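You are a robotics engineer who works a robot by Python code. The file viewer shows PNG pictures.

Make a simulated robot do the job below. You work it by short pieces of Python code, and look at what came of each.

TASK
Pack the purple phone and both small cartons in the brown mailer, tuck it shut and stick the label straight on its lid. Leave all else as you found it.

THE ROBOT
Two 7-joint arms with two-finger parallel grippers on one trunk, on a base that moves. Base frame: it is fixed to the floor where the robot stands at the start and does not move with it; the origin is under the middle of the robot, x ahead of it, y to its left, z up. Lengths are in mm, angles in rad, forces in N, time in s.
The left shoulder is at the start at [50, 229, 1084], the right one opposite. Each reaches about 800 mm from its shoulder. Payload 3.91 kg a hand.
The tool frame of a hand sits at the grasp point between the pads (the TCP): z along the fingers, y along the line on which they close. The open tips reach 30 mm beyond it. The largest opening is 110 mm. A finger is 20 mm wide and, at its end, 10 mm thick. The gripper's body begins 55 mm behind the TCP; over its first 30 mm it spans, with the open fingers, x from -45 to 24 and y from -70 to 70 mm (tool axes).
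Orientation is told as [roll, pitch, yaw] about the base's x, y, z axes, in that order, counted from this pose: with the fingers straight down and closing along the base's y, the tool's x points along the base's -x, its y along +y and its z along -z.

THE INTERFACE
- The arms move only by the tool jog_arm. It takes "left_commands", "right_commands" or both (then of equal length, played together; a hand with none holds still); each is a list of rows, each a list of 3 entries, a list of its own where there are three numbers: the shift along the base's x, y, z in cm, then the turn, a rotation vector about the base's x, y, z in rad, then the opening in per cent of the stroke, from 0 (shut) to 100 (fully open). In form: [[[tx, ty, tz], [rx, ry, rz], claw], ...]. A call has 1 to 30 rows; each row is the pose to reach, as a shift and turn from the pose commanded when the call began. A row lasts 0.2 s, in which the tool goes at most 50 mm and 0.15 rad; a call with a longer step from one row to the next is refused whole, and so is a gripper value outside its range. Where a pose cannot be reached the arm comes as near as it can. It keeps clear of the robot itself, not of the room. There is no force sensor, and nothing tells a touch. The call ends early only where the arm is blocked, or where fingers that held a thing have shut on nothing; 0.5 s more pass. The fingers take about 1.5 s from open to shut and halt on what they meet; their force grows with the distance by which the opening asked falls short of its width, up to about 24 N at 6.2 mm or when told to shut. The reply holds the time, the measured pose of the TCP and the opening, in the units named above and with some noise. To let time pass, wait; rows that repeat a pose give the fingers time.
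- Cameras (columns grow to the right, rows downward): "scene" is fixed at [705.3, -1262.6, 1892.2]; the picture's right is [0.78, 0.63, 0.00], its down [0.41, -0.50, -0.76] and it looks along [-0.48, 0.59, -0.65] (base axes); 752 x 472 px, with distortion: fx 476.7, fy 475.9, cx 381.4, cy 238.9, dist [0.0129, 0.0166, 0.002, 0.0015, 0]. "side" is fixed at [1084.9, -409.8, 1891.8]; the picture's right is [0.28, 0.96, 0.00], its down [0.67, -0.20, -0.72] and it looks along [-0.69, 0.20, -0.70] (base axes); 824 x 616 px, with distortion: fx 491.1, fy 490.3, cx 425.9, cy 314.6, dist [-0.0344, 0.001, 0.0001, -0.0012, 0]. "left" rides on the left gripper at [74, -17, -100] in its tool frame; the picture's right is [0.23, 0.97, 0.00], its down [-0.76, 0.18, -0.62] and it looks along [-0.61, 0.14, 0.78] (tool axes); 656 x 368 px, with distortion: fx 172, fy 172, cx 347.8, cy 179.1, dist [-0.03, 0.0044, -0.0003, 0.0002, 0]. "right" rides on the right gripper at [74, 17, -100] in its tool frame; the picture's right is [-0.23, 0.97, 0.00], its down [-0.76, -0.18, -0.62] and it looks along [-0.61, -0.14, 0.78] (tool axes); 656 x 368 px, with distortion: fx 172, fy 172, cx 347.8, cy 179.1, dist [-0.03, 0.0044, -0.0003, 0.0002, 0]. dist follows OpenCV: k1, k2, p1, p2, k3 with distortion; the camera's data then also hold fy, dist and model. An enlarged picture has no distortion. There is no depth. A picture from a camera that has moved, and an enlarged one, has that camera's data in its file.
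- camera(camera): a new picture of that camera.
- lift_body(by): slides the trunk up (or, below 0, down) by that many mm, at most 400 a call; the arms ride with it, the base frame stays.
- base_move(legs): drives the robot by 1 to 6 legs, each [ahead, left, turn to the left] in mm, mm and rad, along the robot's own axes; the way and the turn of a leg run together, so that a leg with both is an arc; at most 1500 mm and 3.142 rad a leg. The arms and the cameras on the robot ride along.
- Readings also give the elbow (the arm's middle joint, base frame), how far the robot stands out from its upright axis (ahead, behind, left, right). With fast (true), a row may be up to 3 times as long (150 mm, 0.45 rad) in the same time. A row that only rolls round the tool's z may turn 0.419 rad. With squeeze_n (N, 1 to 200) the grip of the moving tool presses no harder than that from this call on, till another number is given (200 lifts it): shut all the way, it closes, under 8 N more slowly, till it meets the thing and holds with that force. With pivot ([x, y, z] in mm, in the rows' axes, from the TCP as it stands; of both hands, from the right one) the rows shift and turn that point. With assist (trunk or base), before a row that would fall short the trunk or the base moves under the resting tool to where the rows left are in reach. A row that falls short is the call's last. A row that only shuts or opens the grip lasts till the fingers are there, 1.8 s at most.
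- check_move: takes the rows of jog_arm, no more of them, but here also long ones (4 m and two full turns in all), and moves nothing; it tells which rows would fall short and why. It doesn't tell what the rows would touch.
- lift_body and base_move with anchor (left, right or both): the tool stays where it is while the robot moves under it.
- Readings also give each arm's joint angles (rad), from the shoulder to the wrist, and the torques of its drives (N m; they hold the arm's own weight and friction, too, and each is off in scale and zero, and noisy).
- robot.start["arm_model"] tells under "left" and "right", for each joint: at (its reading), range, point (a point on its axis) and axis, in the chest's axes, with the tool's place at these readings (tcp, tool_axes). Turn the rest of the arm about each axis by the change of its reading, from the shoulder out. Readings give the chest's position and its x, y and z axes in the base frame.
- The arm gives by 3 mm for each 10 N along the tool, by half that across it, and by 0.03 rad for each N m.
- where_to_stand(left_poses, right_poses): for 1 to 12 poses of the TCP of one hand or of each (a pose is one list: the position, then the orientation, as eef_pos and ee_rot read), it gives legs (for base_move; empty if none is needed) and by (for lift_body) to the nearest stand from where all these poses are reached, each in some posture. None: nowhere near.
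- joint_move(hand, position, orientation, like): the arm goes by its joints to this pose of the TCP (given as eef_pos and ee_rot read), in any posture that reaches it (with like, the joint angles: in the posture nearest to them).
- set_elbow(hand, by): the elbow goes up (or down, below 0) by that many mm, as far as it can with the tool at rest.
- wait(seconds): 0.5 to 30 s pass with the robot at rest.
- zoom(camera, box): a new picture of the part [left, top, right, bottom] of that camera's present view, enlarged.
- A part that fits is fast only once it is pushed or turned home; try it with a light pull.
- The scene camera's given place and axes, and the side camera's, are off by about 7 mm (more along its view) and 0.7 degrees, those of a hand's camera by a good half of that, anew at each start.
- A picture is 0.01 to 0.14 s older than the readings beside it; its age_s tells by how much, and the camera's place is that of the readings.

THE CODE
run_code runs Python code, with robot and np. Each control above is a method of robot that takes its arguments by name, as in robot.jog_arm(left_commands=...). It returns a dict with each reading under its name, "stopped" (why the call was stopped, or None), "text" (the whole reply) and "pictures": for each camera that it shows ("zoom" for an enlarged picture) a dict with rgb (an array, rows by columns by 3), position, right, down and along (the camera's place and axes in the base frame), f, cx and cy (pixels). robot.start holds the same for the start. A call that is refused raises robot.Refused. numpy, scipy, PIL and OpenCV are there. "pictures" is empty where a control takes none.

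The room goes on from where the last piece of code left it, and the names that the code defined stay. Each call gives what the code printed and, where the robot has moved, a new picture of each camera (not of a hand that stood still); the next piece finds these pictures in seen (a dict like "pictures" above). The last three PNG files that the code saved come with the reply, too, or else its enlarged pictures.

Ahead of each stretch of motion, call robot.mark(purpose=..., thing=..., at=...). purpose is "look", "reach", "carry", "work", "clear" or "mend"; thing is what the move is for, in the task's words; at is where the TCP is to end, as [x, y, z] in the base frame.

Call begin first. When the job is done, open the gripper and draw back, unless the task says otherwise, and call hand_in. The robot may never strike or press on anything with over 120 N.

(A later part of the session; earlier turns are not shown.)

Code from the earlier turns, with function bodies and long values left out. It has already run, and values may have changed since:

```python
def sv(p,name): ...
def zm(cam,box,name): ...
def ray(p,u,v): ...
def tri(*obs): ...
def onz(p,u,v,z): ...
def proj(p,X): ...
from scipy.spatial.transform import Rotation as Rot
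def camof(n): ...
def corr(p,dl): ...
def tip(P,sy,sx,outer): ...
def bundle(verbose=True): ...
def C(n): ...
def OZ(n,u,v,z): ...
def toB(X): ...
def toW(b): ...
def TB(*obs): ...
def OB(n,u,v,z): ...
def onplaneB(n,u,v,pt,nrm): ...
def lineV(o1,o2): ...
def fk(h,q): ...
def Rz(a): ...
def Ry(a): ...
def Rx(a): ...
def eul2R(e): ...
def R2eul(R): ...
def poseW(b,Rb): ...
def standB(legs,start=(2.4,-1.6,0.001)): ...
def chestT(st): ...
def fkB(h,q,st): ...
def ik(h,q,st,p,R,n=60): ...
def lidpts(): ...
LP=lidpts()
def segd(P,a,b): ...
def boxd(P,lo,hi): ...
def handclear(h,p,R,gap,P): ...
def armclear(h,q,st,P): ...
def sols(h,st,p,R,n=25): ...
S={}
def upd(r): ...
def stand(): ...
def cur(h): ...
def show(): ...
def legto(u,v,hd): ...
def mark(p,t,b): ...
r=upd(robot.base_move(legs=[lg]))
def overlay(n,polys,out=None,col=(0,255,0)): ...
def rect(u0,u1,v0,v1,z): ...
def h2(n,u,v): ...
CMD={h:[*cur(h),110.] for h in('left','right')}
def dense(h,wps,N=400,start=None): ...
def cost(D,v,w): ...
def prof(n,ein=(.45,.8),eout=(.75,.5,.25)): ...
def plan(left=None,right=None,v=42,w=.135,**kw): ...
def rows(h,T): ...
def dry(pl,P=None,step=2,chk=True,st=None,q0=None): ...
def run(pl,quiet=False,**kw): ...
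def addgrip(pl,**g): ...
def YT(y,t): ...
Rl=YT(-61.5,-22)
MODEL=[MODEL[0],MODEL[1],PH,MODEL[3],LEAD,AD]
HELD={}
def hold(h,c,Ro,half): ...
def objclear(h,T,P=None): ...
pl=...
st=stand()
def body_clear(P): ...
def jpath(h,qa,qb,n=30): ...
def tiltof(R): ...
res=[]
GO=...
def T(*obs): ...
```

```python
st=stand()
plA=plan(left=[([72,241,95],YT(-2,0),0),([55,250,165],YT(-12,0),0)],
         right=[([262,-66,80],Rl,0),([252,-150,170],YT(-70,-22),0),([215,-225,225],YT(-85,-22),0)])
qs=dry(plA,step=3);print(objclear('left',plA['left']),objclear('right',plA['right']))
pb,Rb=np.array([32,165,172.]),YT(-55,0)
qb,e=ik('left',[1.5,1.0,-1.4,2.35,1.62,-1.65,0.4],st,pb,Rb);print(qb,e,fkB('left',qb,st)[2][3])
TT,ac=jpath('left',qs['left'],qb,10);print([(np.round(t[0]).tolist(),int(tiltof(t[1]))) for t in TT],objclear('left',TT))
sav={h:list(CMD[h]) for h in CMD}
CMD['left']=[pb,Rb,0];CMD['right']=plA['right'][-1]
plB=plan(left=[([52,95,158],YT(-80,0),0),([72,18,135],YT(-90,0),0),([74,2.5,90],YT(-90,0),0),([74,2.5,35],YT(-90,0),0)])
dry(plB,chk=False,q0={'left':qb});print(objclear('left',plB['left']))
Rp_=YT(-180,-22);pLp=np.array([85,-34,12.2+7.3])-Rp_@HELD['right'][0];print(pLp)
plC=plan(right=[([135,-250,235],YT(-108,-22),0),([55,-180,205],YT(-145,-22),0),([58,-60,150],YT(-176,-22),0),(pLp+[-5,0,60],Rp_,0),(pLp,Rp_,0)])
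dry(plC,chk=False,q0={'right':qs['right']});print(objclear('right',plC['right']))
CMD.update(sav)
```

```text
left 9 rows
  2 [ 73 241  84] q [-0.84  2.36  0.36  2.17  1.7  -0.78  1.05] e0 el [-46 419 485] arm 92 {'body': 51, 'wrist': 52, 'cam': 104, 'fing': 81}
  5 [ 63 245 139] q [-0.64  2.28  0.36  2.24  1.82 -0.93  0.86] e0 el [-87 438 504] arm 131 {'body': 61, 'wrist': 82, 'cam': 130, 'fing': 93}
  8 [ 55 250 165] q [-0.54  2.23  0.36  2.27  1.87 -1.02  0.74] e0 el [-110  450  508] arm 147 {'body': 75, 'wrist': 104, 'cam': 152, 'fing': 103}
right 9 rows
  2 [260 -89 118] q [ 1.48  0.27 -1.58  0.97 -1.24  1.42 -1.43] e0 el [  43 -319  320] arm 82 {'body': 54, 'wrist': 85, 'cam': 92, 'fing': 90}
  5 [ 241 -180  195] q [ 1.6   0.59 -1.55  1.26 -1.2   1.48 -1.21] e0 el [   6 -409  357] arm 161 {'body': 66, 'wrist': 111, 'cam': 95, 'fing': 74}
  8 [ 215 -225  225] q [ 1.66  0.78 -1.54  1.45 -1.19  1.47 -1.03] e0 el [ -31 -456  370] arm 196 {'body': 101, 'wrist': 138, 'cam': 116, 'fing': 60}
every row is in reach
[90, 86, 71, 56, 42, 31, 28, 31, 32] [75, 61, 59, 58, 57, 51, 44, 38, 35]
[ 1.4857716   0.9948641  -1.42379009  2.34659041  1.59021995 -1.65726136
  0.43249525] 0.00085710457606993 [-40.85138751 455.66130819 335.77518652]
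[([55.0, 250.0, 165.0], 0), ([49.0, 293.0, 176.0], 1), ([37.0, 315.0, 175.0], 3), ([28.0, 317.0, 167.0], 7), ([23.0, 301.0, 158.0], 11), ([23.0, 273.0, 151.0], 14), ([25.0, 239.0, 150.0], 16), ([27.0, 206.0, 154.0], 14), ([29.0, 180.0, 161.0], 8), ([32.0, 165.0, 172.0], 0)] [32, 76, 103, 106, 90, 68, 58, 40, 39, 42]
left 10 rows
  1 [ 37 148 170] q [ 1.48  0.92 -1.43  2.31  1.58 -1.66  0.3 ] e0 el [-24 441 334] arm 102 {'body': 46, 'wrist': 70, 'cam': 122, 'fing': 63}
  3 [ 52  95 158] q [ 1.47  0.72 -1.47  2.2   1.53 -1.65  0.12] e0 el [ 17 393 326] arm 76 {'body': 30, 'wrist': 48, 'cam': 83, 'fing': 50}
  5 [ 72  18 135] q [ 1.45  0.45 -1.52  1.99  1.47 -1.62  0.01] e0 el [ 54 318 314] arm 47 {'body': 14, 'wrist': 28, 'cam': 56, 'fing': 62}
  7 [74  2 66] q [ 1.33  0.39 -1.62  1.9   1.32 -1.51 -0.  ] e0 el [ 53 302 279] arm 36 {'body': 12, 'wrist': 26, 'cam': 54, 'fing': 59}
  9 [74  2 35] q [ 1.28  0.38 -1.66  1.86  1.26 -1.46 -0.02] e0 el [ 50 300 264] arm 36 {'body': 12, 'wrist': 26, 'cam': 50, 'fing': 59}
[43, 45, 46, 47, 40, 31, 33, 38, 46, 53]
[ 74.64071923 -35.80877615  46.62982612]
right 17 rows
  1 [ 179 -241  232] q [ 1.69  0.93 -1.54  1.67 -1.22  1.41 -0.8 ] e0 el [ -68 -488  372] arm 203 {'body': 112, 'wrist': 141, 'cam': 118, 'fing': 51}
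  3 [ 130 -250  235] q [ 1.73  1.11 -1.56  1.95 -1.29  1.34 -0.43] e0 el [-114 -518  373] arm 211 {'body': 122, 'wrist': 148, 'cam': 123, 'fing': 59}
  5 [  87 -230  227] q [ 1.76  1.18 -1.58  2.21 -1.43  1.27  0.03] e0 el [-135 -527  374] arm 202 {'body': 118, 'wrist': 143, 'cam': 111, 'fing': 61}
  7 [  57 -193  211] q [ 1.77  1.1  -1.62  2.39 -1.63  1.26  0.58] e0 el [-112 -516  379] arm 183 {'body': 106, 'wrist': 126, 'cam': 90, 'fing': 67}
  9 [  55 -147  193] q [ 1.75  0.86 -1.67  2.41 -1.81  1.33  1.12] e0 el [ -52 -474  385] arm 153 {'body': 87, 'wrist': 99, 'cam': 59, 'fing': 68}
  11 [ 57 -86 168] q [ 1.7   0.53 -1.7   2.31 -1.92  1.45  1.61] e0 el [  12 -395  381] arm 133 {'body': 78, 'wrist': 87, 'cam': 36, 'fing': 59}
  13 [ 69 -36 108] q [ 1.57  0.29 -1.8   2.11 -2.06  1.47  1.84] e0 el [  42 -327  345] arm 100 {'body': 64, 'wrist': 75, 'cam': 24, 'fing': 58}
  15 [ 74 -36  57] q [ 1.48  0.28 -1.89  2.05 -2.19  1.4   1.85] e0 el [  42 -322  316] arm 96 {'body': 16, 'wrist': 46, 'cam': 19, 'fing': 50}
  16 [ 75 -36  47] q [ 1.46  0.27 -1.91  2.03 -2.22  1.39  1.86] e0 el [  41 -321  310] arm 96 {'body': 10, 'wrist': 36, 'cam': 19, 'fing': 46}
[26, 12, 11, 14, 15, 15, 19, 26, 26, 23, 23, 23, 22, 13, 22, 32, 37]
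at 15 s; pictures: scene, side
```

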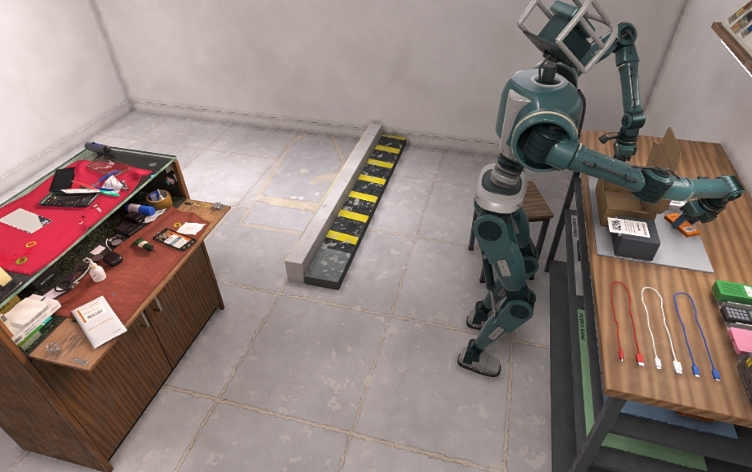

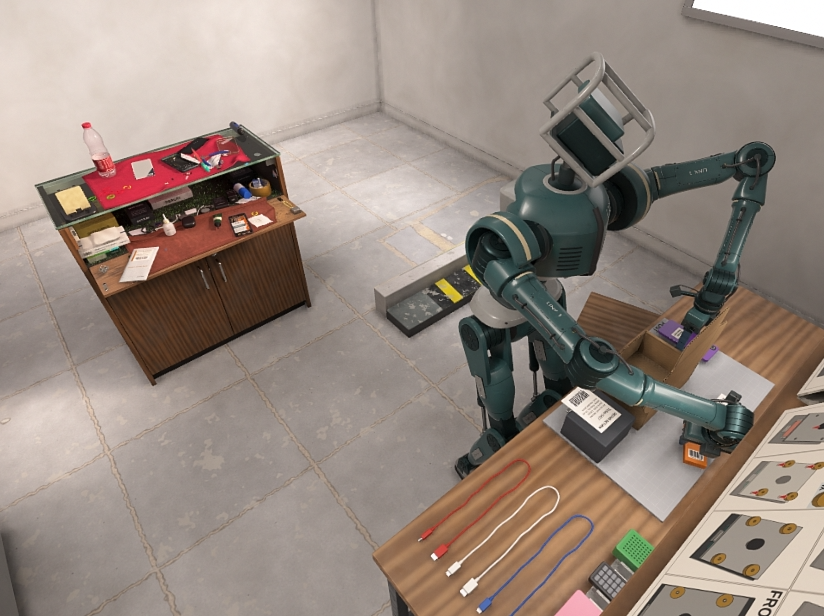

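```python
mark('carry','purple phone',[74,2.5,35])
run(plA)
assert 70<S['left_finger_gap']<73 and 45<S['right_finger_gap']<49
ps=poseW(pb,Rb)
r=upd(robot.joint_move(hand='left',position=ps[:3],orientation=ps[3:],like=[float(x) for x in qb]))
print(r['text'].split('\n')[-1]);CMD['left']=[pb,Rb,0];show()
def heldpoly(h):
    p,R=cur(h);c,Ro,hf=HELD[h];return [p+R@c+R@Ro@(hf*[a,b,1]) for a,b in((1,1),(1,-1),(-1,-1),(-1,1),(1,1))]
zm('left',[150,0,530,220],'l3');overlay('l3',MODEL[:2]+[heldpoly('left')])
```

```text
t 16.6 stopped stopped in row 5 (left hand): the held thing left the tool; the commanded pose is now the measured one stand [-297.2  -11.3   -2.5  346.5]
left [ 70.  242.5 110.2] z [ 0.006 -0.004 -1.   ] x [-0.998  0.059 -0.006] gap 42.2 elbow [-68.2 431.4 493.1] 
   q [-0.742, 2.321, 0.363, 2.21, 1.758, -0.855, 0.967] tq [11.99, 4.95, 5.04, -0.59, 0.08, -0.08, 0.15]
right [ 253.6 -130.8  153.1] z [-0.142  0.343 -0.929] x [-0.349  0.86   0.371] gap 47.0 elbow [  32.3 -361.9  341.8] 
   q [1.559, 0.419, -1.604, 1.115, -1.194, 1.438, -1.337] tq [21.64, -1.12, 7.64, -0.92, 0.55, 0.0, -0.1]
Traceback (most recent call last):
  File "code26", line 3, in <module>
    run(plA)
    ~~~^^^^^
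  File "code18", line 55, in run
    show();raise RuntimeError(r['stopped'])
           ^^^^^^^^^^^^^^^^^^^^^^^^^^^^^^^^
RuntimeError: stopped in row 5 (left hand): the held thing left the tool; the commanded pose is now the measured one
at 17 s; pictures: scene, right, left, side
```

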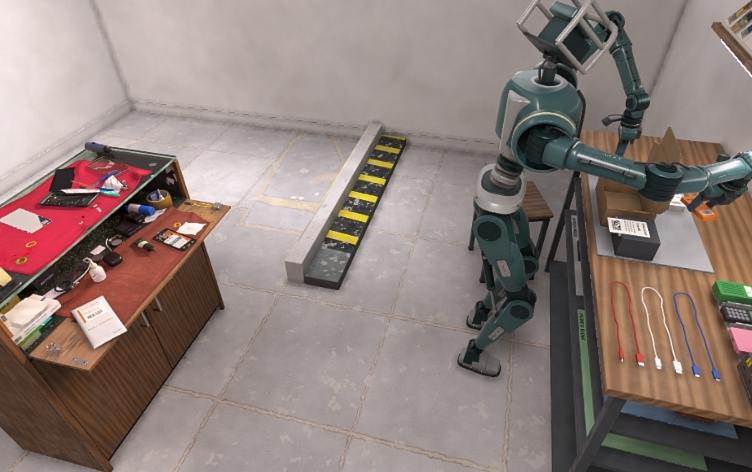

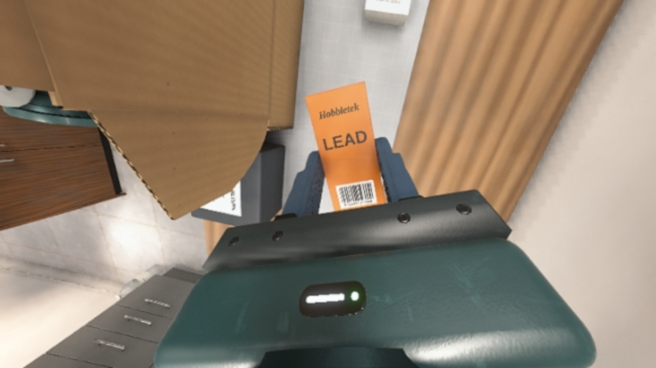

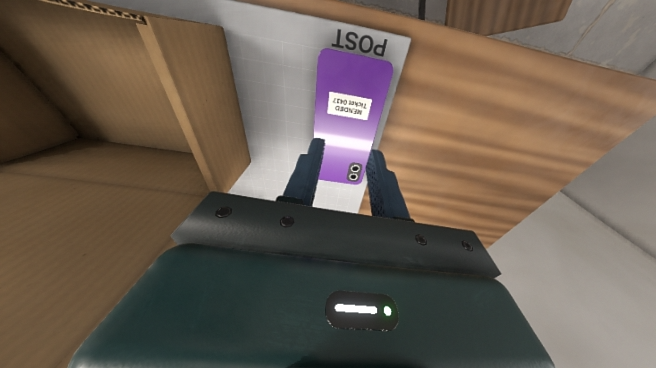

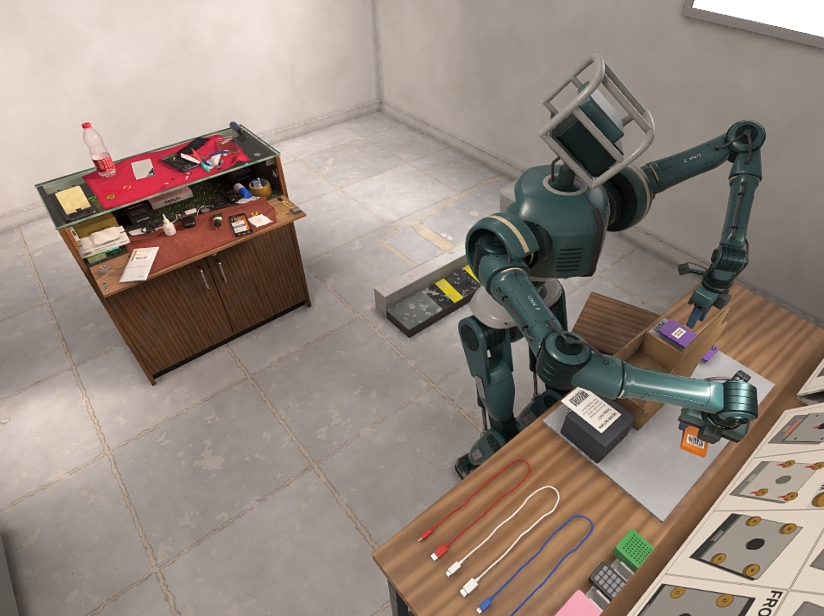

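```python
def fingpolys(h,gap=None):
    p,R=cur(h);g=(gap if gap is not None else S[h+'_finger_gap'])/2
    return [[p+R@np.array(x) for x in([-10,s*g,0],[-10,s*g,30],[10,s*g,30],[10,s*g,0])] for s in(-1,1)]
r=upd(robot.camera(camera='left'));print(r['text'])
zm('left',[230,20,480,210],'l3');overlay('l3',MODEL[:3]+fingpolys('left'))
zm('side',[650,285,740,365],'d3');overlay('d3',MODEL[:3]+fingpolys('left'))
zm('scene',[585,125,665,180],'s3');overlay('s3',MODEL[:3]+fingpolys('left'))
```

```text
taken
at 18 s; pictures: l3.png, d3.png, s3.png
```

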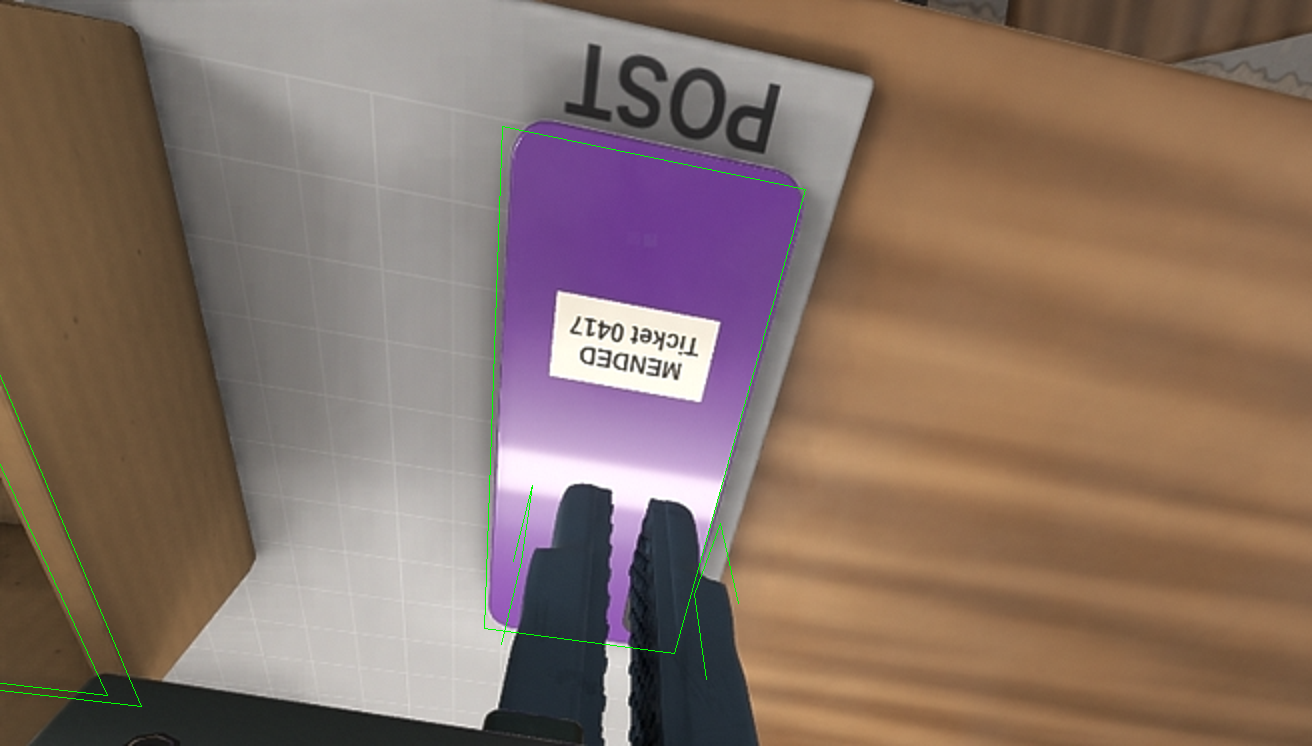

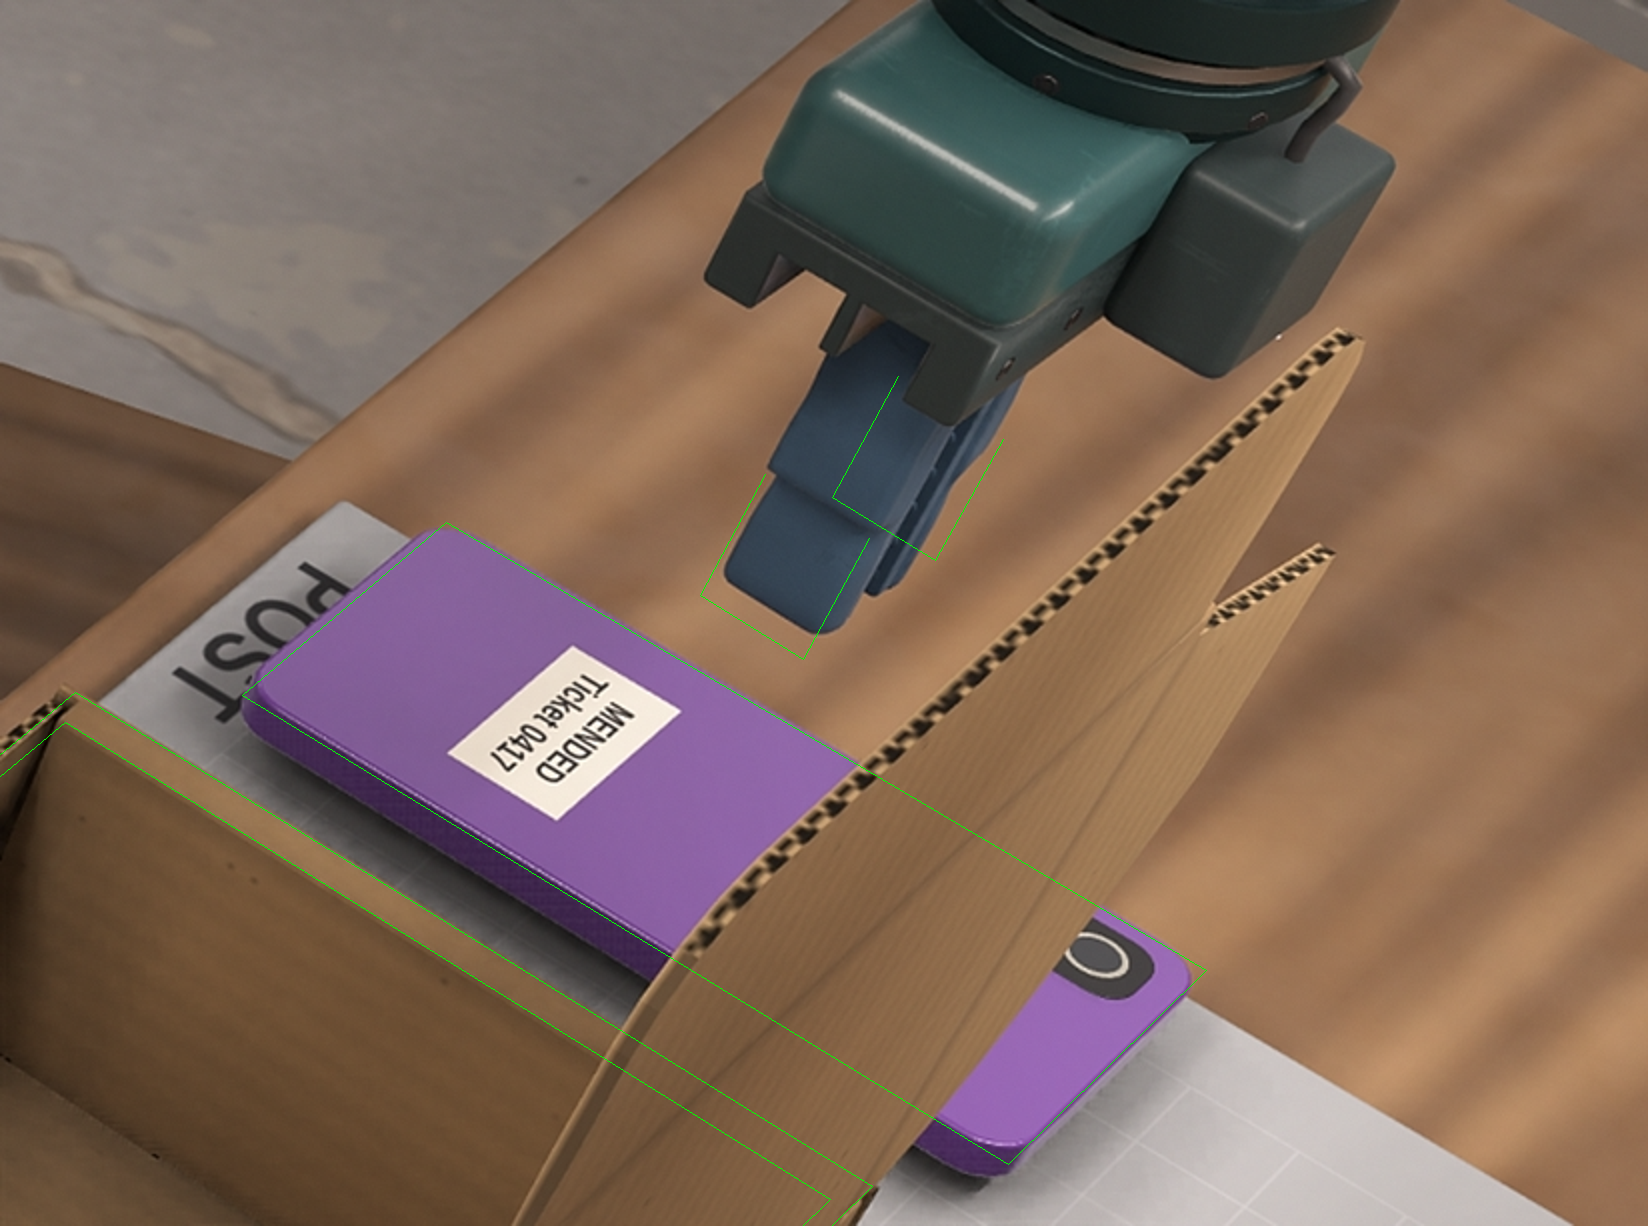

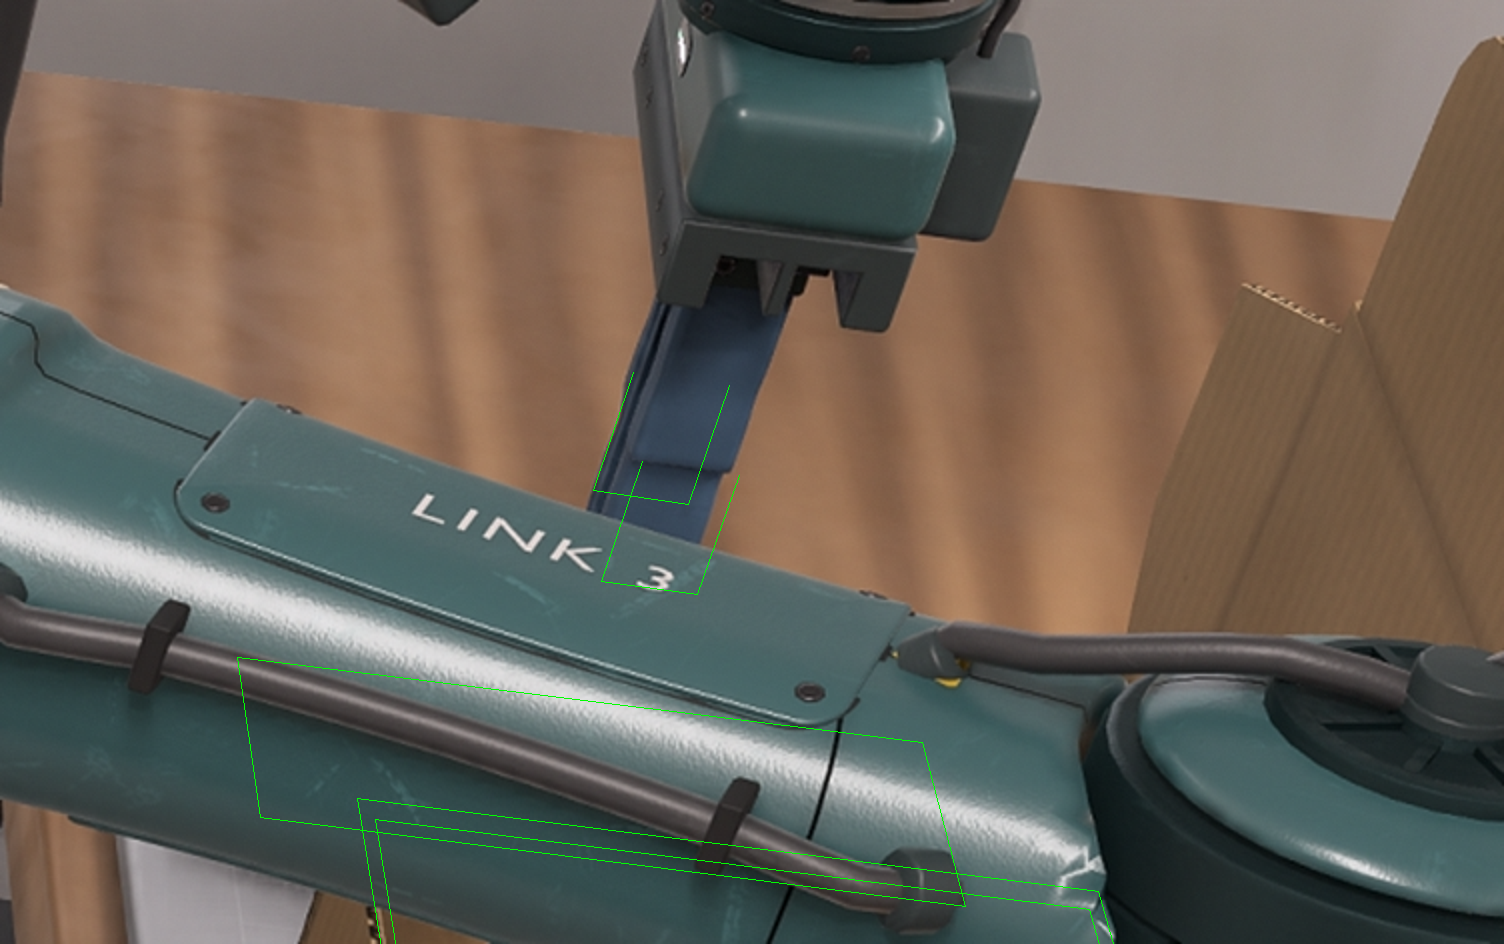

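```python
st=stand()
Rp_=YT(-90,-22);pLp=np.array([75,0,3.3+7.3+.8])-Rp_@HELD['right'][0];print(pLp, Rot.from_matrix(Rp_@HELD['right'][1]).as_euler('xyz',degrees=True))
plC=plan(right=[([222,-235,212],YT(-67,-22),0),([140,-268,232],YT(-70,-22),0),([58,-195,205],YT(-82,-22),0),([62,-50,150],YT(-90,-22),0),(pLp+[-1,-1,60],Rp_,0),(pLp,Rp_,0)],v=38)
dry(plC);print(objclear('right',plC['right']))
pb,Rb=np.array([72,242,105.]),YT(0,0)
qa=np.array(S['left_joint angles'])
qb,e=ik('left',[1.3,1.0,-1.4,2.2,1.5,-1.55,1.1],st,pb,Rb);print(qb,e,fkB('left',qb,st)[2][3])
TT,ac=jpath('left',qa,qb,10);print([(np.round(t[0]).tolist(),int(tiltof(t[1])),int(min(handclear('left',t[0],t[1],10,LP).values()))) for t in TT],np.round(ac))
```

```text
[ 76.80877615 -10.35928077  38.52982612] [-5.27534868e-02 -1.73569679e-01 -9.01007112e+01]
right 19 rows
  1 [ 250 -171  176] q [ 1.59  0.51 -1.59  1.14 -1.17  1.5  -1.39] e0 el [  17 -387  352] arm 152 {'body': 59, 'wrist': 107, 'cam': 90, 'fing': 80}
  3 [ 225 -231  210] q [ 1.65  0.69 -1.57  1.27 -1.15  1.58 -1.42] e0 el [ -14 -434  366] arm 202 {'body': 108, 'wrist': 140, 'cam': 110, 'fing': 70}
  5 [ 163 -265  230] q [ 1.69  0.92 -1.56  1.58 -1.12  1.58 -1.3 ] e0 el [ -67 -486  371] arm 221 {'body': 127, 'wrist': 154, 'cam': 123, 'fing': 70}
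  7 [  95 -248  225] q [ 1.7   1.09 -1.56  1.92 -1.14  1.48 -1.04] e0 el [-110 -515  368] arm 205 {'body': 102, 'wrist': 142, 'cam': 113, 'fing': 67}
  9 [  58 -190  203] q [ 1.69  1.06 -1.59  2.14 -1.24  1.31 -0.69] e0 el [-101 -510  366] arm 160 {'body': 66, 'wrist': 109, 'cam': 82, 'fing': 77}
  11 [  59 -119  181] q [ 1.66  0.84 -1.64  2.16 -1.38  1.18 -0.38] e0 el [ -47 -470  366] arm 102 {'body': 28, 'wrist': 57, 'cam': 56, 'fing': 71}
  13 [ 62 -52 151] q [ 1.62  0.61 -1.69  2.09 -1.52  1.09 -0.16] e0 el [   0 -416  357] arm 59 {'body': 24, 'wrist': 38, 'cam': 48, 'fing': 62}
  15 [ 76 -11  94] q [ 1.52  0.45 -1.76  1.94 -1.65  1.01 -0.13] e0 el [  24 -373  327] arm 34 {'body': 10, 'wrist': 24, 'cam': 34, 'fing': 58}
  17 [ 77 -10  48] q [ 1.43  0.43 -1.82  1.89 -1.74  0.94 -0.14] e0 el [  24 -367  302] arm 33 {'body': 9, 'wrist': 23, 'cam': 33, 'fing': 57}
  18 [ 77 -10  39] q [ 1.42  0.43 -1.83  1.87 -1.75  0.93 -0.14] e0 el [  24 -366  297] arm 33 {'body': 9, 'wrist': 23, 'cam': 33, 'fing': 57}
every row is in reach
[56, 52, 43, 28, 24, 24, 31, 48, 64, 69, 65, 64, 56, 40, 41, 49, 50, 55, 59]
[ 1.27398859  1.19254212 -1.42246428  2.19243855  1.40773526 -1.53016535
  1.03878179] 0.00023807220958329194 [-97.09765272 490.19652637 310.47196792]
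[([68.0, 243.0, 110.0], 0, 57), ([71.0, 305.0, 130.0], 4, 84), ([61.0, 349.0, 138.0], 5, 127), ([47.0, 371.0, 134.0], 4, 156), ([37.0, 373.0, 122.0], 3, 165), ([35.0, 357.0, 107.0], 4, 154), ([39.0, 330.0, 96.0], 6, 128), ([48.0, 298.0, 92.0], 7, 95), ([59.0, 267.0, 95.0], 5, 66), ([72.0, 242.0, 105.0], 0, 51)] [113. 159. 197. 220. 226. 216. 192. 161. 129. 106.]
at 18 s; pictures: scene, left, side
```

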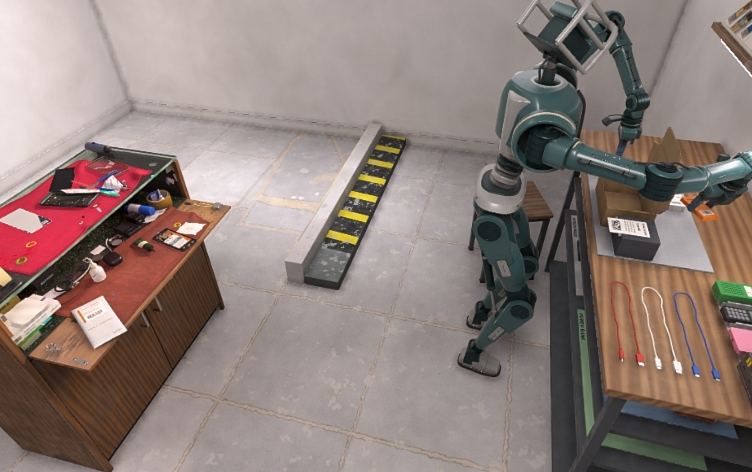

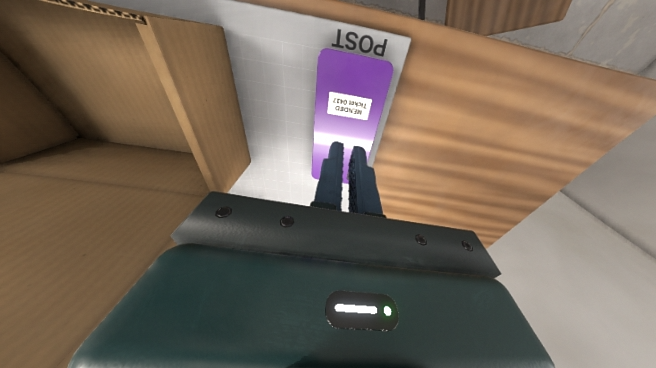

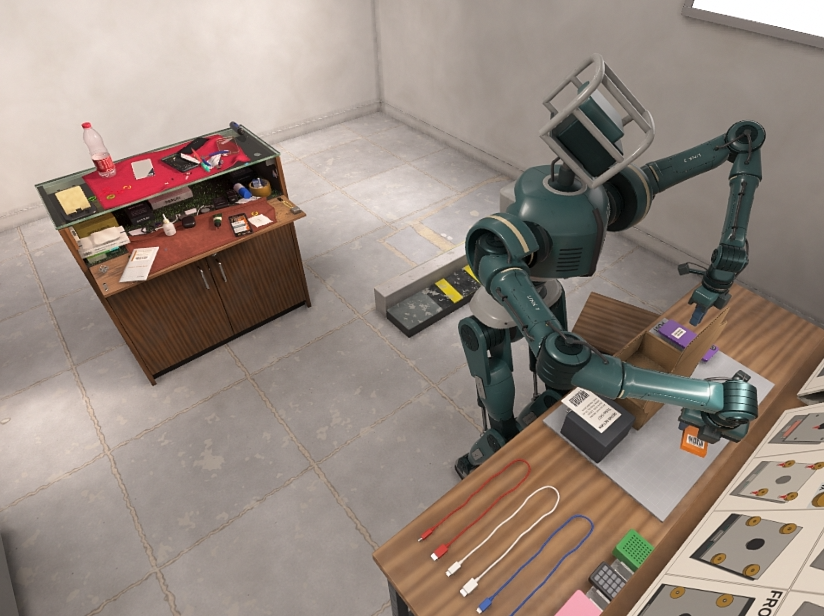

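```python
pLp=np.array([73,0,3.3+7.3+.8])-Rp_@HELD['right'][0]
plC=plan(right=[([222,-235,212],YT(-67,-22),0),([140,-268,232],YT(-70,-22),0),([58,-195,205],YT(-82,-22),0),([62,-50,150],YT(-90,-22),0),(pLp+[-1,-1,60],Rp_,0),(pLp,Rp_,0)],v=38,eout=(.75,.55,.35,.15))
mark('carry','small orange carton',pLp)
run(plC)
def heldpoly(h,zs=1):
    p,R=cur(h);c,Ro,hf=HELD[h];return [p+R@c+R@Ro@(hf*[a,b,zs]) for a,b in((1,1),(1,-1),(-1,-1),(-1,1),(1,1))]
zm('right',[130,0,550,240],'r4');overlay('r4',MODEL[:2]+[heldpoly('right'),rect(3,145,-108.5,108.5,3)]+fingpolys('right'))
print(np.round(heldpoly('right',-1),1))
```

```text
t 22.3 stopped None stand [-297.3  -10.9   -2.5  345.3]
left [ 70.  242.5 109.9] z [ 0.006 -0.004 -1.   ] x [-0.998  0.059 -0.006] gap 0.1 elbow [-67.6 429.6 492. ] 
   q [-0.74, 2.321, 0.365, 2.21, 1.759, -0.857, 0.967] tq [12.55, 5.82, 4.99, -0.44, 0.08, -0.15, 0.14]
right [ 74.9 -10.6  38.8] z [-0.001  0.371 -0.929] x [-0.001  0.929  0.371] gap 47.0 elbow [  23.3 -367.3  294.5] 
   q [1.412, 0.429, -1.82, 1.883, -1.759, 0.942, -0.136] tq [17.22, -1.33, 7.9, 0.1, 0.12, -0.16, -0.08]
right err [ 0.1 -0.2  0.3] [-0.2 -0.   0.1]
[[ 97.  -55.6   4.7]
 [ 49.  -55.6   4.7]
 [ 49.   54.8   4. ]
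 [ 97.   54.8   3.9]
 [ 97.  -55.6   4.7]]
at 22 s; pictures: scene, right, side, r4.png
```

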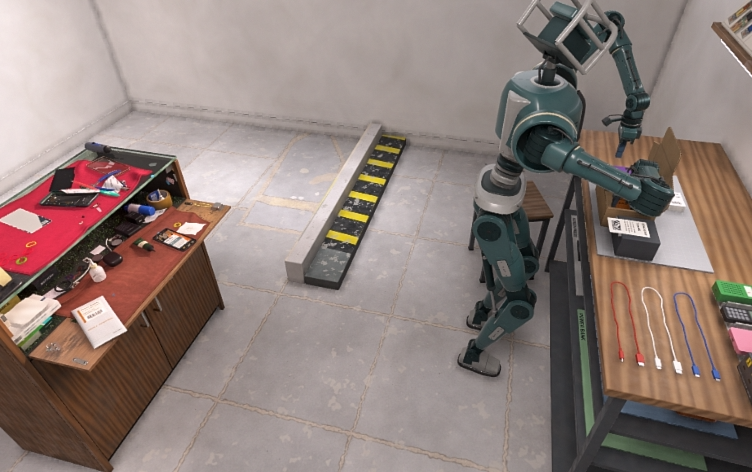

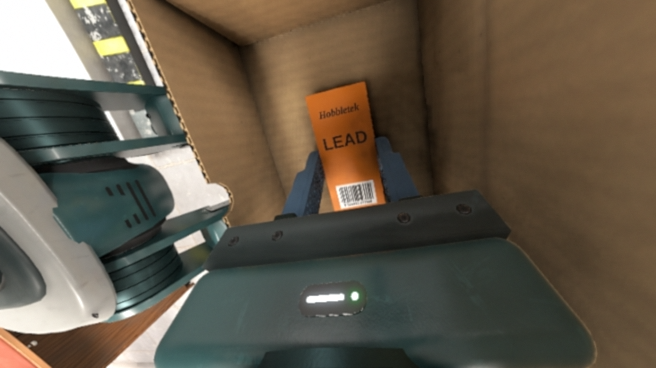

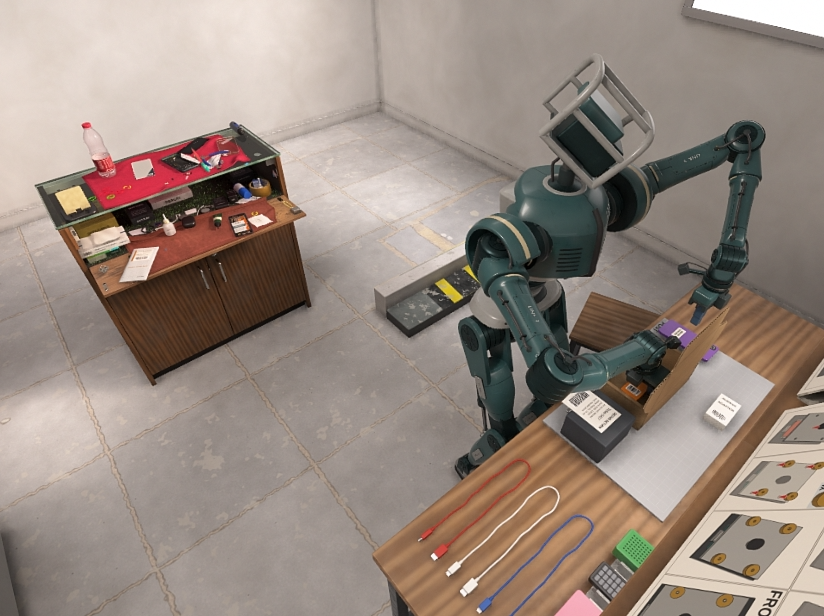

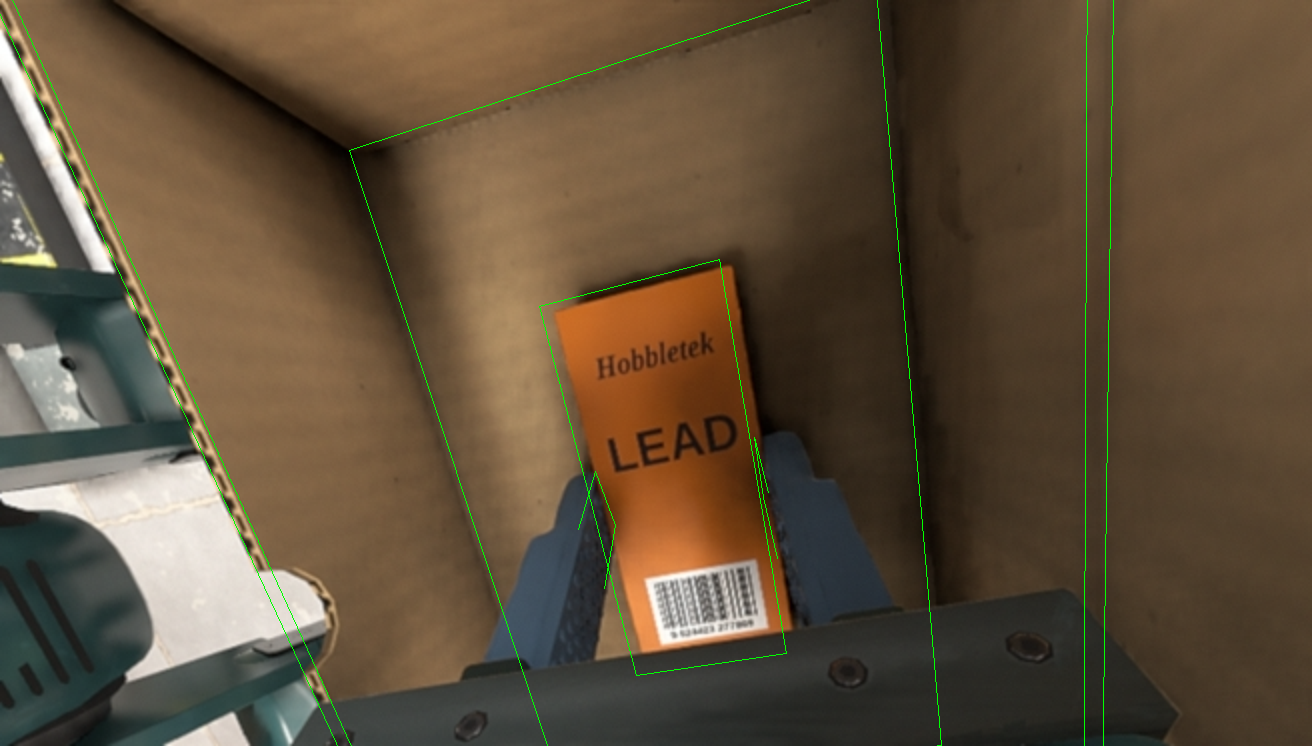

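```python
CR=np.array([148,0,223.])
Rf=YT(-90,-65);pf=np.array([148,-92,268.])
def flappose(phi,p=None,R=None): 
    M=Ry(-phi);return CR+M@((pf if p is None else p)-CR),M@(Rf if R is None else R)
sav={h:list(CMD[h]) for h in CMD}
CMD['right'][2]=62
plD=plan(right=[([73,-22,105],Rp_,62),([66,-110,195],YT(-90,-38),52),([100,-185,275],YT(-90,-58),44),(pf-75*Rf[:,2],Rf,40)])
qs=dry(plD)
CMD['right']=plD['right'][-1]
pl=plan(right=[(pf,Rf,30)]);qs=dry(pl,chk=False,q0=qs)
CMD['right']=pl['right'][-1]
LP2=LP[LP[:,2]<220]
pl=plan(right=[(*flappose(a),0) for a in np.linspace(0,110,12)[1:]]);qs=dry(pl,chk=False,q0=qs,P=LP2)
CMD.update(sav)
```

```text
right 12 rows
  1 [ 74 -17  86] q [ 1.5   0.47 -1.76  1.95 -1.67  1.01 -0.13] e0 el [  21 -378  320] arm 36 {'body': 12, 'wrist': 26, 'cam': 36, 'fing': 27}
  3 [ 69 -57 150] q [ 1.57  0.68 -1.66  2.09 -1.51  1.03 -0.24] e0 el [ -12 -432  344] arm 55 {'body': 16, 'wrist': 31, 'cam': 40, 'fing': 36}
  5 [  66 -115  200] q [ 1.55  0.99 -1.53  2.16 -1.24  0.98 -0.54] e0 el [ -80 -497  341] arm 127 {'body': 29, 'wrist': 70, 'cam': 61, 'fing': 42}
  7 [  83 -170  251] q [ 1.49  1.18 -1.4   2.05 -0.89  1.03 -0.89] e0 el [-133 -526  338] arm 200 {'body': 87, 'wrist': 125, 'cam': 125, 'fing': 34}
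  9 [ 125 -176  291] q [ 1.46  1.11 -1.32  1.86 -0.68  1.06 -1.06] e0 el [-116 -518  333] arm 216 {'body': 110, 'wrist': 140, 'cam': 158, 'fing': 39}
  11 [ 148 -160  300] q [ 1.46  1.03 -1.32  1.77 -0.66  1.05 -1.07] e0 el [ -93 -505  331] arm 207 {'body': 104, 'wrist': 127, 'cam': 151, 'fing': 32}
every row is in reach
right 4 rows
  1 [ 148 -118  280] q [ 1.44  0.95 -1.36  1.81 -0.72  0.93 -1.03] e0 el [ -73 -491  324] arm 161 {'body': 59, 'wrist': 81, 'cam': 105, 'fing': 16}
  3 [148 -92 268] q [ 1.43  0.89 -1.38  1.82 -0.76  0.86 -1.  ] e0 el [ -59 -480  320] arm 132 {'body': 30, 'wrist': 53, 'cam': 77, 'fing': 14}
right 17 rows
  1 [141 -92 267] q [ 1.42  0.94 -1.38  1.91 -0.84  0.77 -1.08] e0 el [ -70 -489  319] arm 141 {'body': 46, 'wrist': 77, 'cam': 123, 'fing': 32}
  3 [130 -92 264] q [ 1.38  1.   -1.37  2.03 -0.97  0.62 -1.21] e0 el [ -88 -500  315] arm 139 {'body': 45, 'wrist': 75, 'cam': 122, 'fing': 31}
  5 [120 -92 258] q [ 1.32  1.06 -1.37  2.14 -1.1   0.46 -1.35] e0 el [-104 -510  308] arm 137 {'body': 43, 'wrist': 73, 'cam': 120, 'fing': 30}
  7 [112 -92 249] q [ 1.24  1.1  -1.37  2.21 -1.23  0.3  -1.53] e0 el [-118 -516  297] arm 133 {'body': 40, 'wrist': 69, 'cam': 117, 'fing': 28}
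  9 [106 -92 239] q [ 1.08  1.11 -1.32  2.25 -1.26  0.17 -1.83] e0 el [-131 -517  278] arm 128 {'body': 36, 'wrist': 64, 'cam': 112, 'fing': 26}
  11 [103 -92 228] q [ 0.71  1.06 -1.01  2.24 -1.15  0.17 -2.34] e0 el [-152 -508  226] arm 122 {'body': 30, 'wrist': 59, 'cam': 107, 'fing': 24}
  13 [104 -92 216] q [ 0.35  0.89 -0.67  2.19 -1.05  0.31 -2.84] e0 el [-182 -478  158] arm 115 {'body': 23, 'wrist': 51, 'cam': 100, 'fing': 21}
  15 [105 -92 209] q [ 0.14  0.63 -0.39  2.14 -1.22  0.56 -2.97] e0 el [-212 -420   95] arm 110 {'body': 19, 'wrist': 46, 'cam': 95, 'fing': 18}
  16 [106 -92 208] q [ 0.08  0.51 -0.29  2.12 -1.31  0.69 -2.97] e0 el [-222 -389   74] arm 109 {'body': 18, 'wrist': 45, 'cam': 93, 'fing': 18}
at 22 s; pictures: scene, side
```

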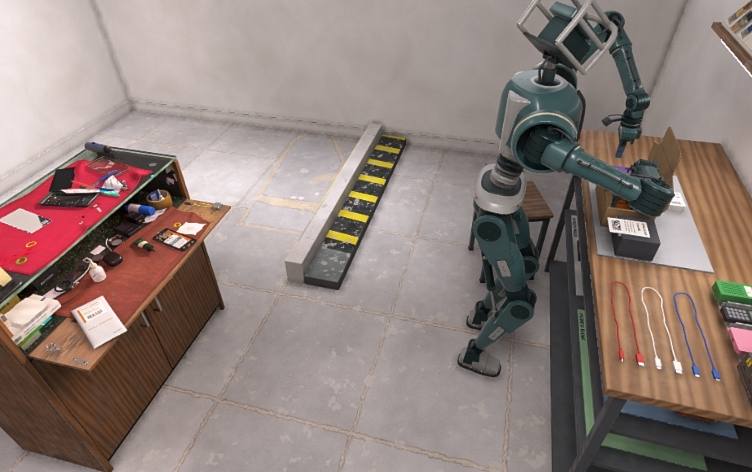

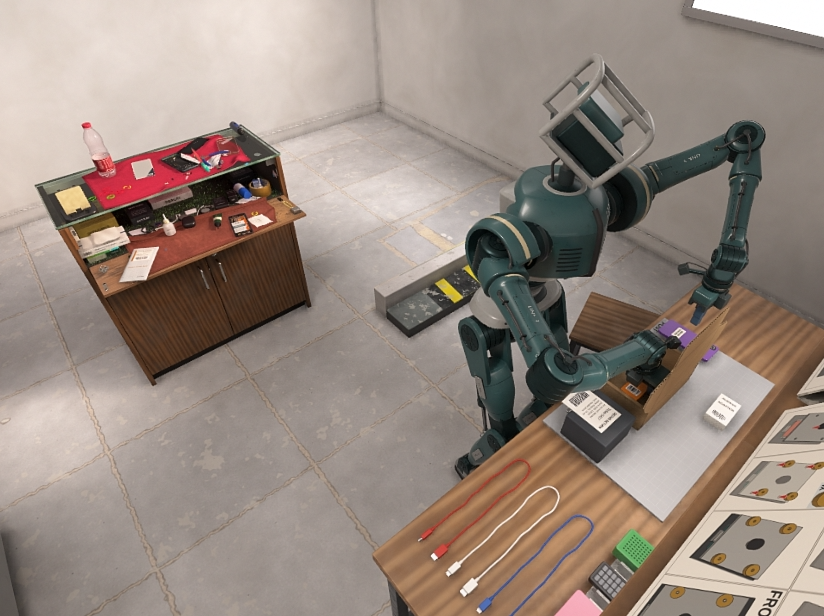

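```python
def grip_first(pl,**g):
    for h in pl: pl[h].insert(0,[CMD[h][0],CMD[h][1],g.get(h,CMD[h][2])])
    return pl
CMD['right'][2]=62
plD=plan(right=[([73,-22,105],Rp_,62),([66,-110,190],YT(-90,-36),52),([85,-195,240],YT(-90,-50),44)])
grip_first(plD,right=62)
n=len(plD['right']);plD['left']=[[CMD['left'][0],CMD['left'][1],min(94,94*i/8)] for i in range(n)]
mark('clear','small orange carton',[85,-195,240])
run(plD)
mark('mend','purple phone',[75.5,240,33])
pb,Rb=np.array([73,241,100.]),YT(0,0)
qb,e=ik('left',[1.35,1.2,-1.5,2.2,1.42,-1.5,1.05],stand(),pb,Rb)
ps=poseW(pb,Rb)
r=upd(robot.joint_move(hand='left',position=ps[:3],orientation=ps[3:],like=[float(x) for x in qb]))
print(r['text'].split('\n')[-1]);CMD['left']=[pb,Rb,94];show()
zm('left',[230,20,480,210],'l3');overlay('l3',MODEL[:3]+fingpolys('left'))
```

```text
t 25.3 stopped None stand [-297.1  -12.1   -2.5  345.5]
left [ 70.1 242.7 110.7] z [ 0.005 -0.006 -1.   ] x [-0.998  0.059 -0.005] gap 94.2 elbow [-70.1 432.2 492.8] 
   q [-0.742, 2.32, 0.363, 2.208, 1.759, -0.855, 0.963] tq [12.55, 6.4, 5.03, -0.44, 0.09, -0.16, 0.16]
right [  83.8 -195.5  240. ] z [ 0.003  0.767 -0.642] x [-0.002  0.642  0.767] gap 44.3 elbow [-148.3 -532.8  335.6] 
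   q [1.454, 1.225, -1.384, 2.033, -0.89, 1.079, -0.962] tq [13.13, -0.8, 7.69, -0.85, 0.69, -0.28, -0.13]
right err [-1.2 -0.5  0. ] [ 0.1 -0.2 -0.1]
left err [0.1 0.3 0.5] [-0.1  0.1 -0. ]
chest axes: [[0.9289, 0.3703, 0.0001], [-0.3703, 0.9289, -0.0001], [-0.0001, 0.0, 1.0]]
t 29.5 stopped None stand [-297.2  -12.    -2.5  345. ]
left [ 72.8 240.7  99.7] z [ 0.003 -0.001 -1.   ] x [-1.    -0.002 -0.003] gap 94.2 elbow [-100.1  491.5  311.1] 
   q [1.278, 1.194, -1.445, 2.192, 1.396, -1.511, 1.04] tq [11.99, 1.9, 6.78, 0.85, 0.06, -0.18, 0.2]
right [  83.9 -195.4  240.4] z [ 0.002  0.766 -0.643] x [-0.002  0.643  0.766] gap 44.3 elbow [-145.8 -534.8  339.7] 
   q [1.485, 1.225, -1.415, 2.032, -0.881, 1.073, -0.965] tq [12.77, -0.33, 7.81, -1.28, 0.78, -0.2, -0.11]
at 30 s; pictures: scene, right, left, side, l3.png
```

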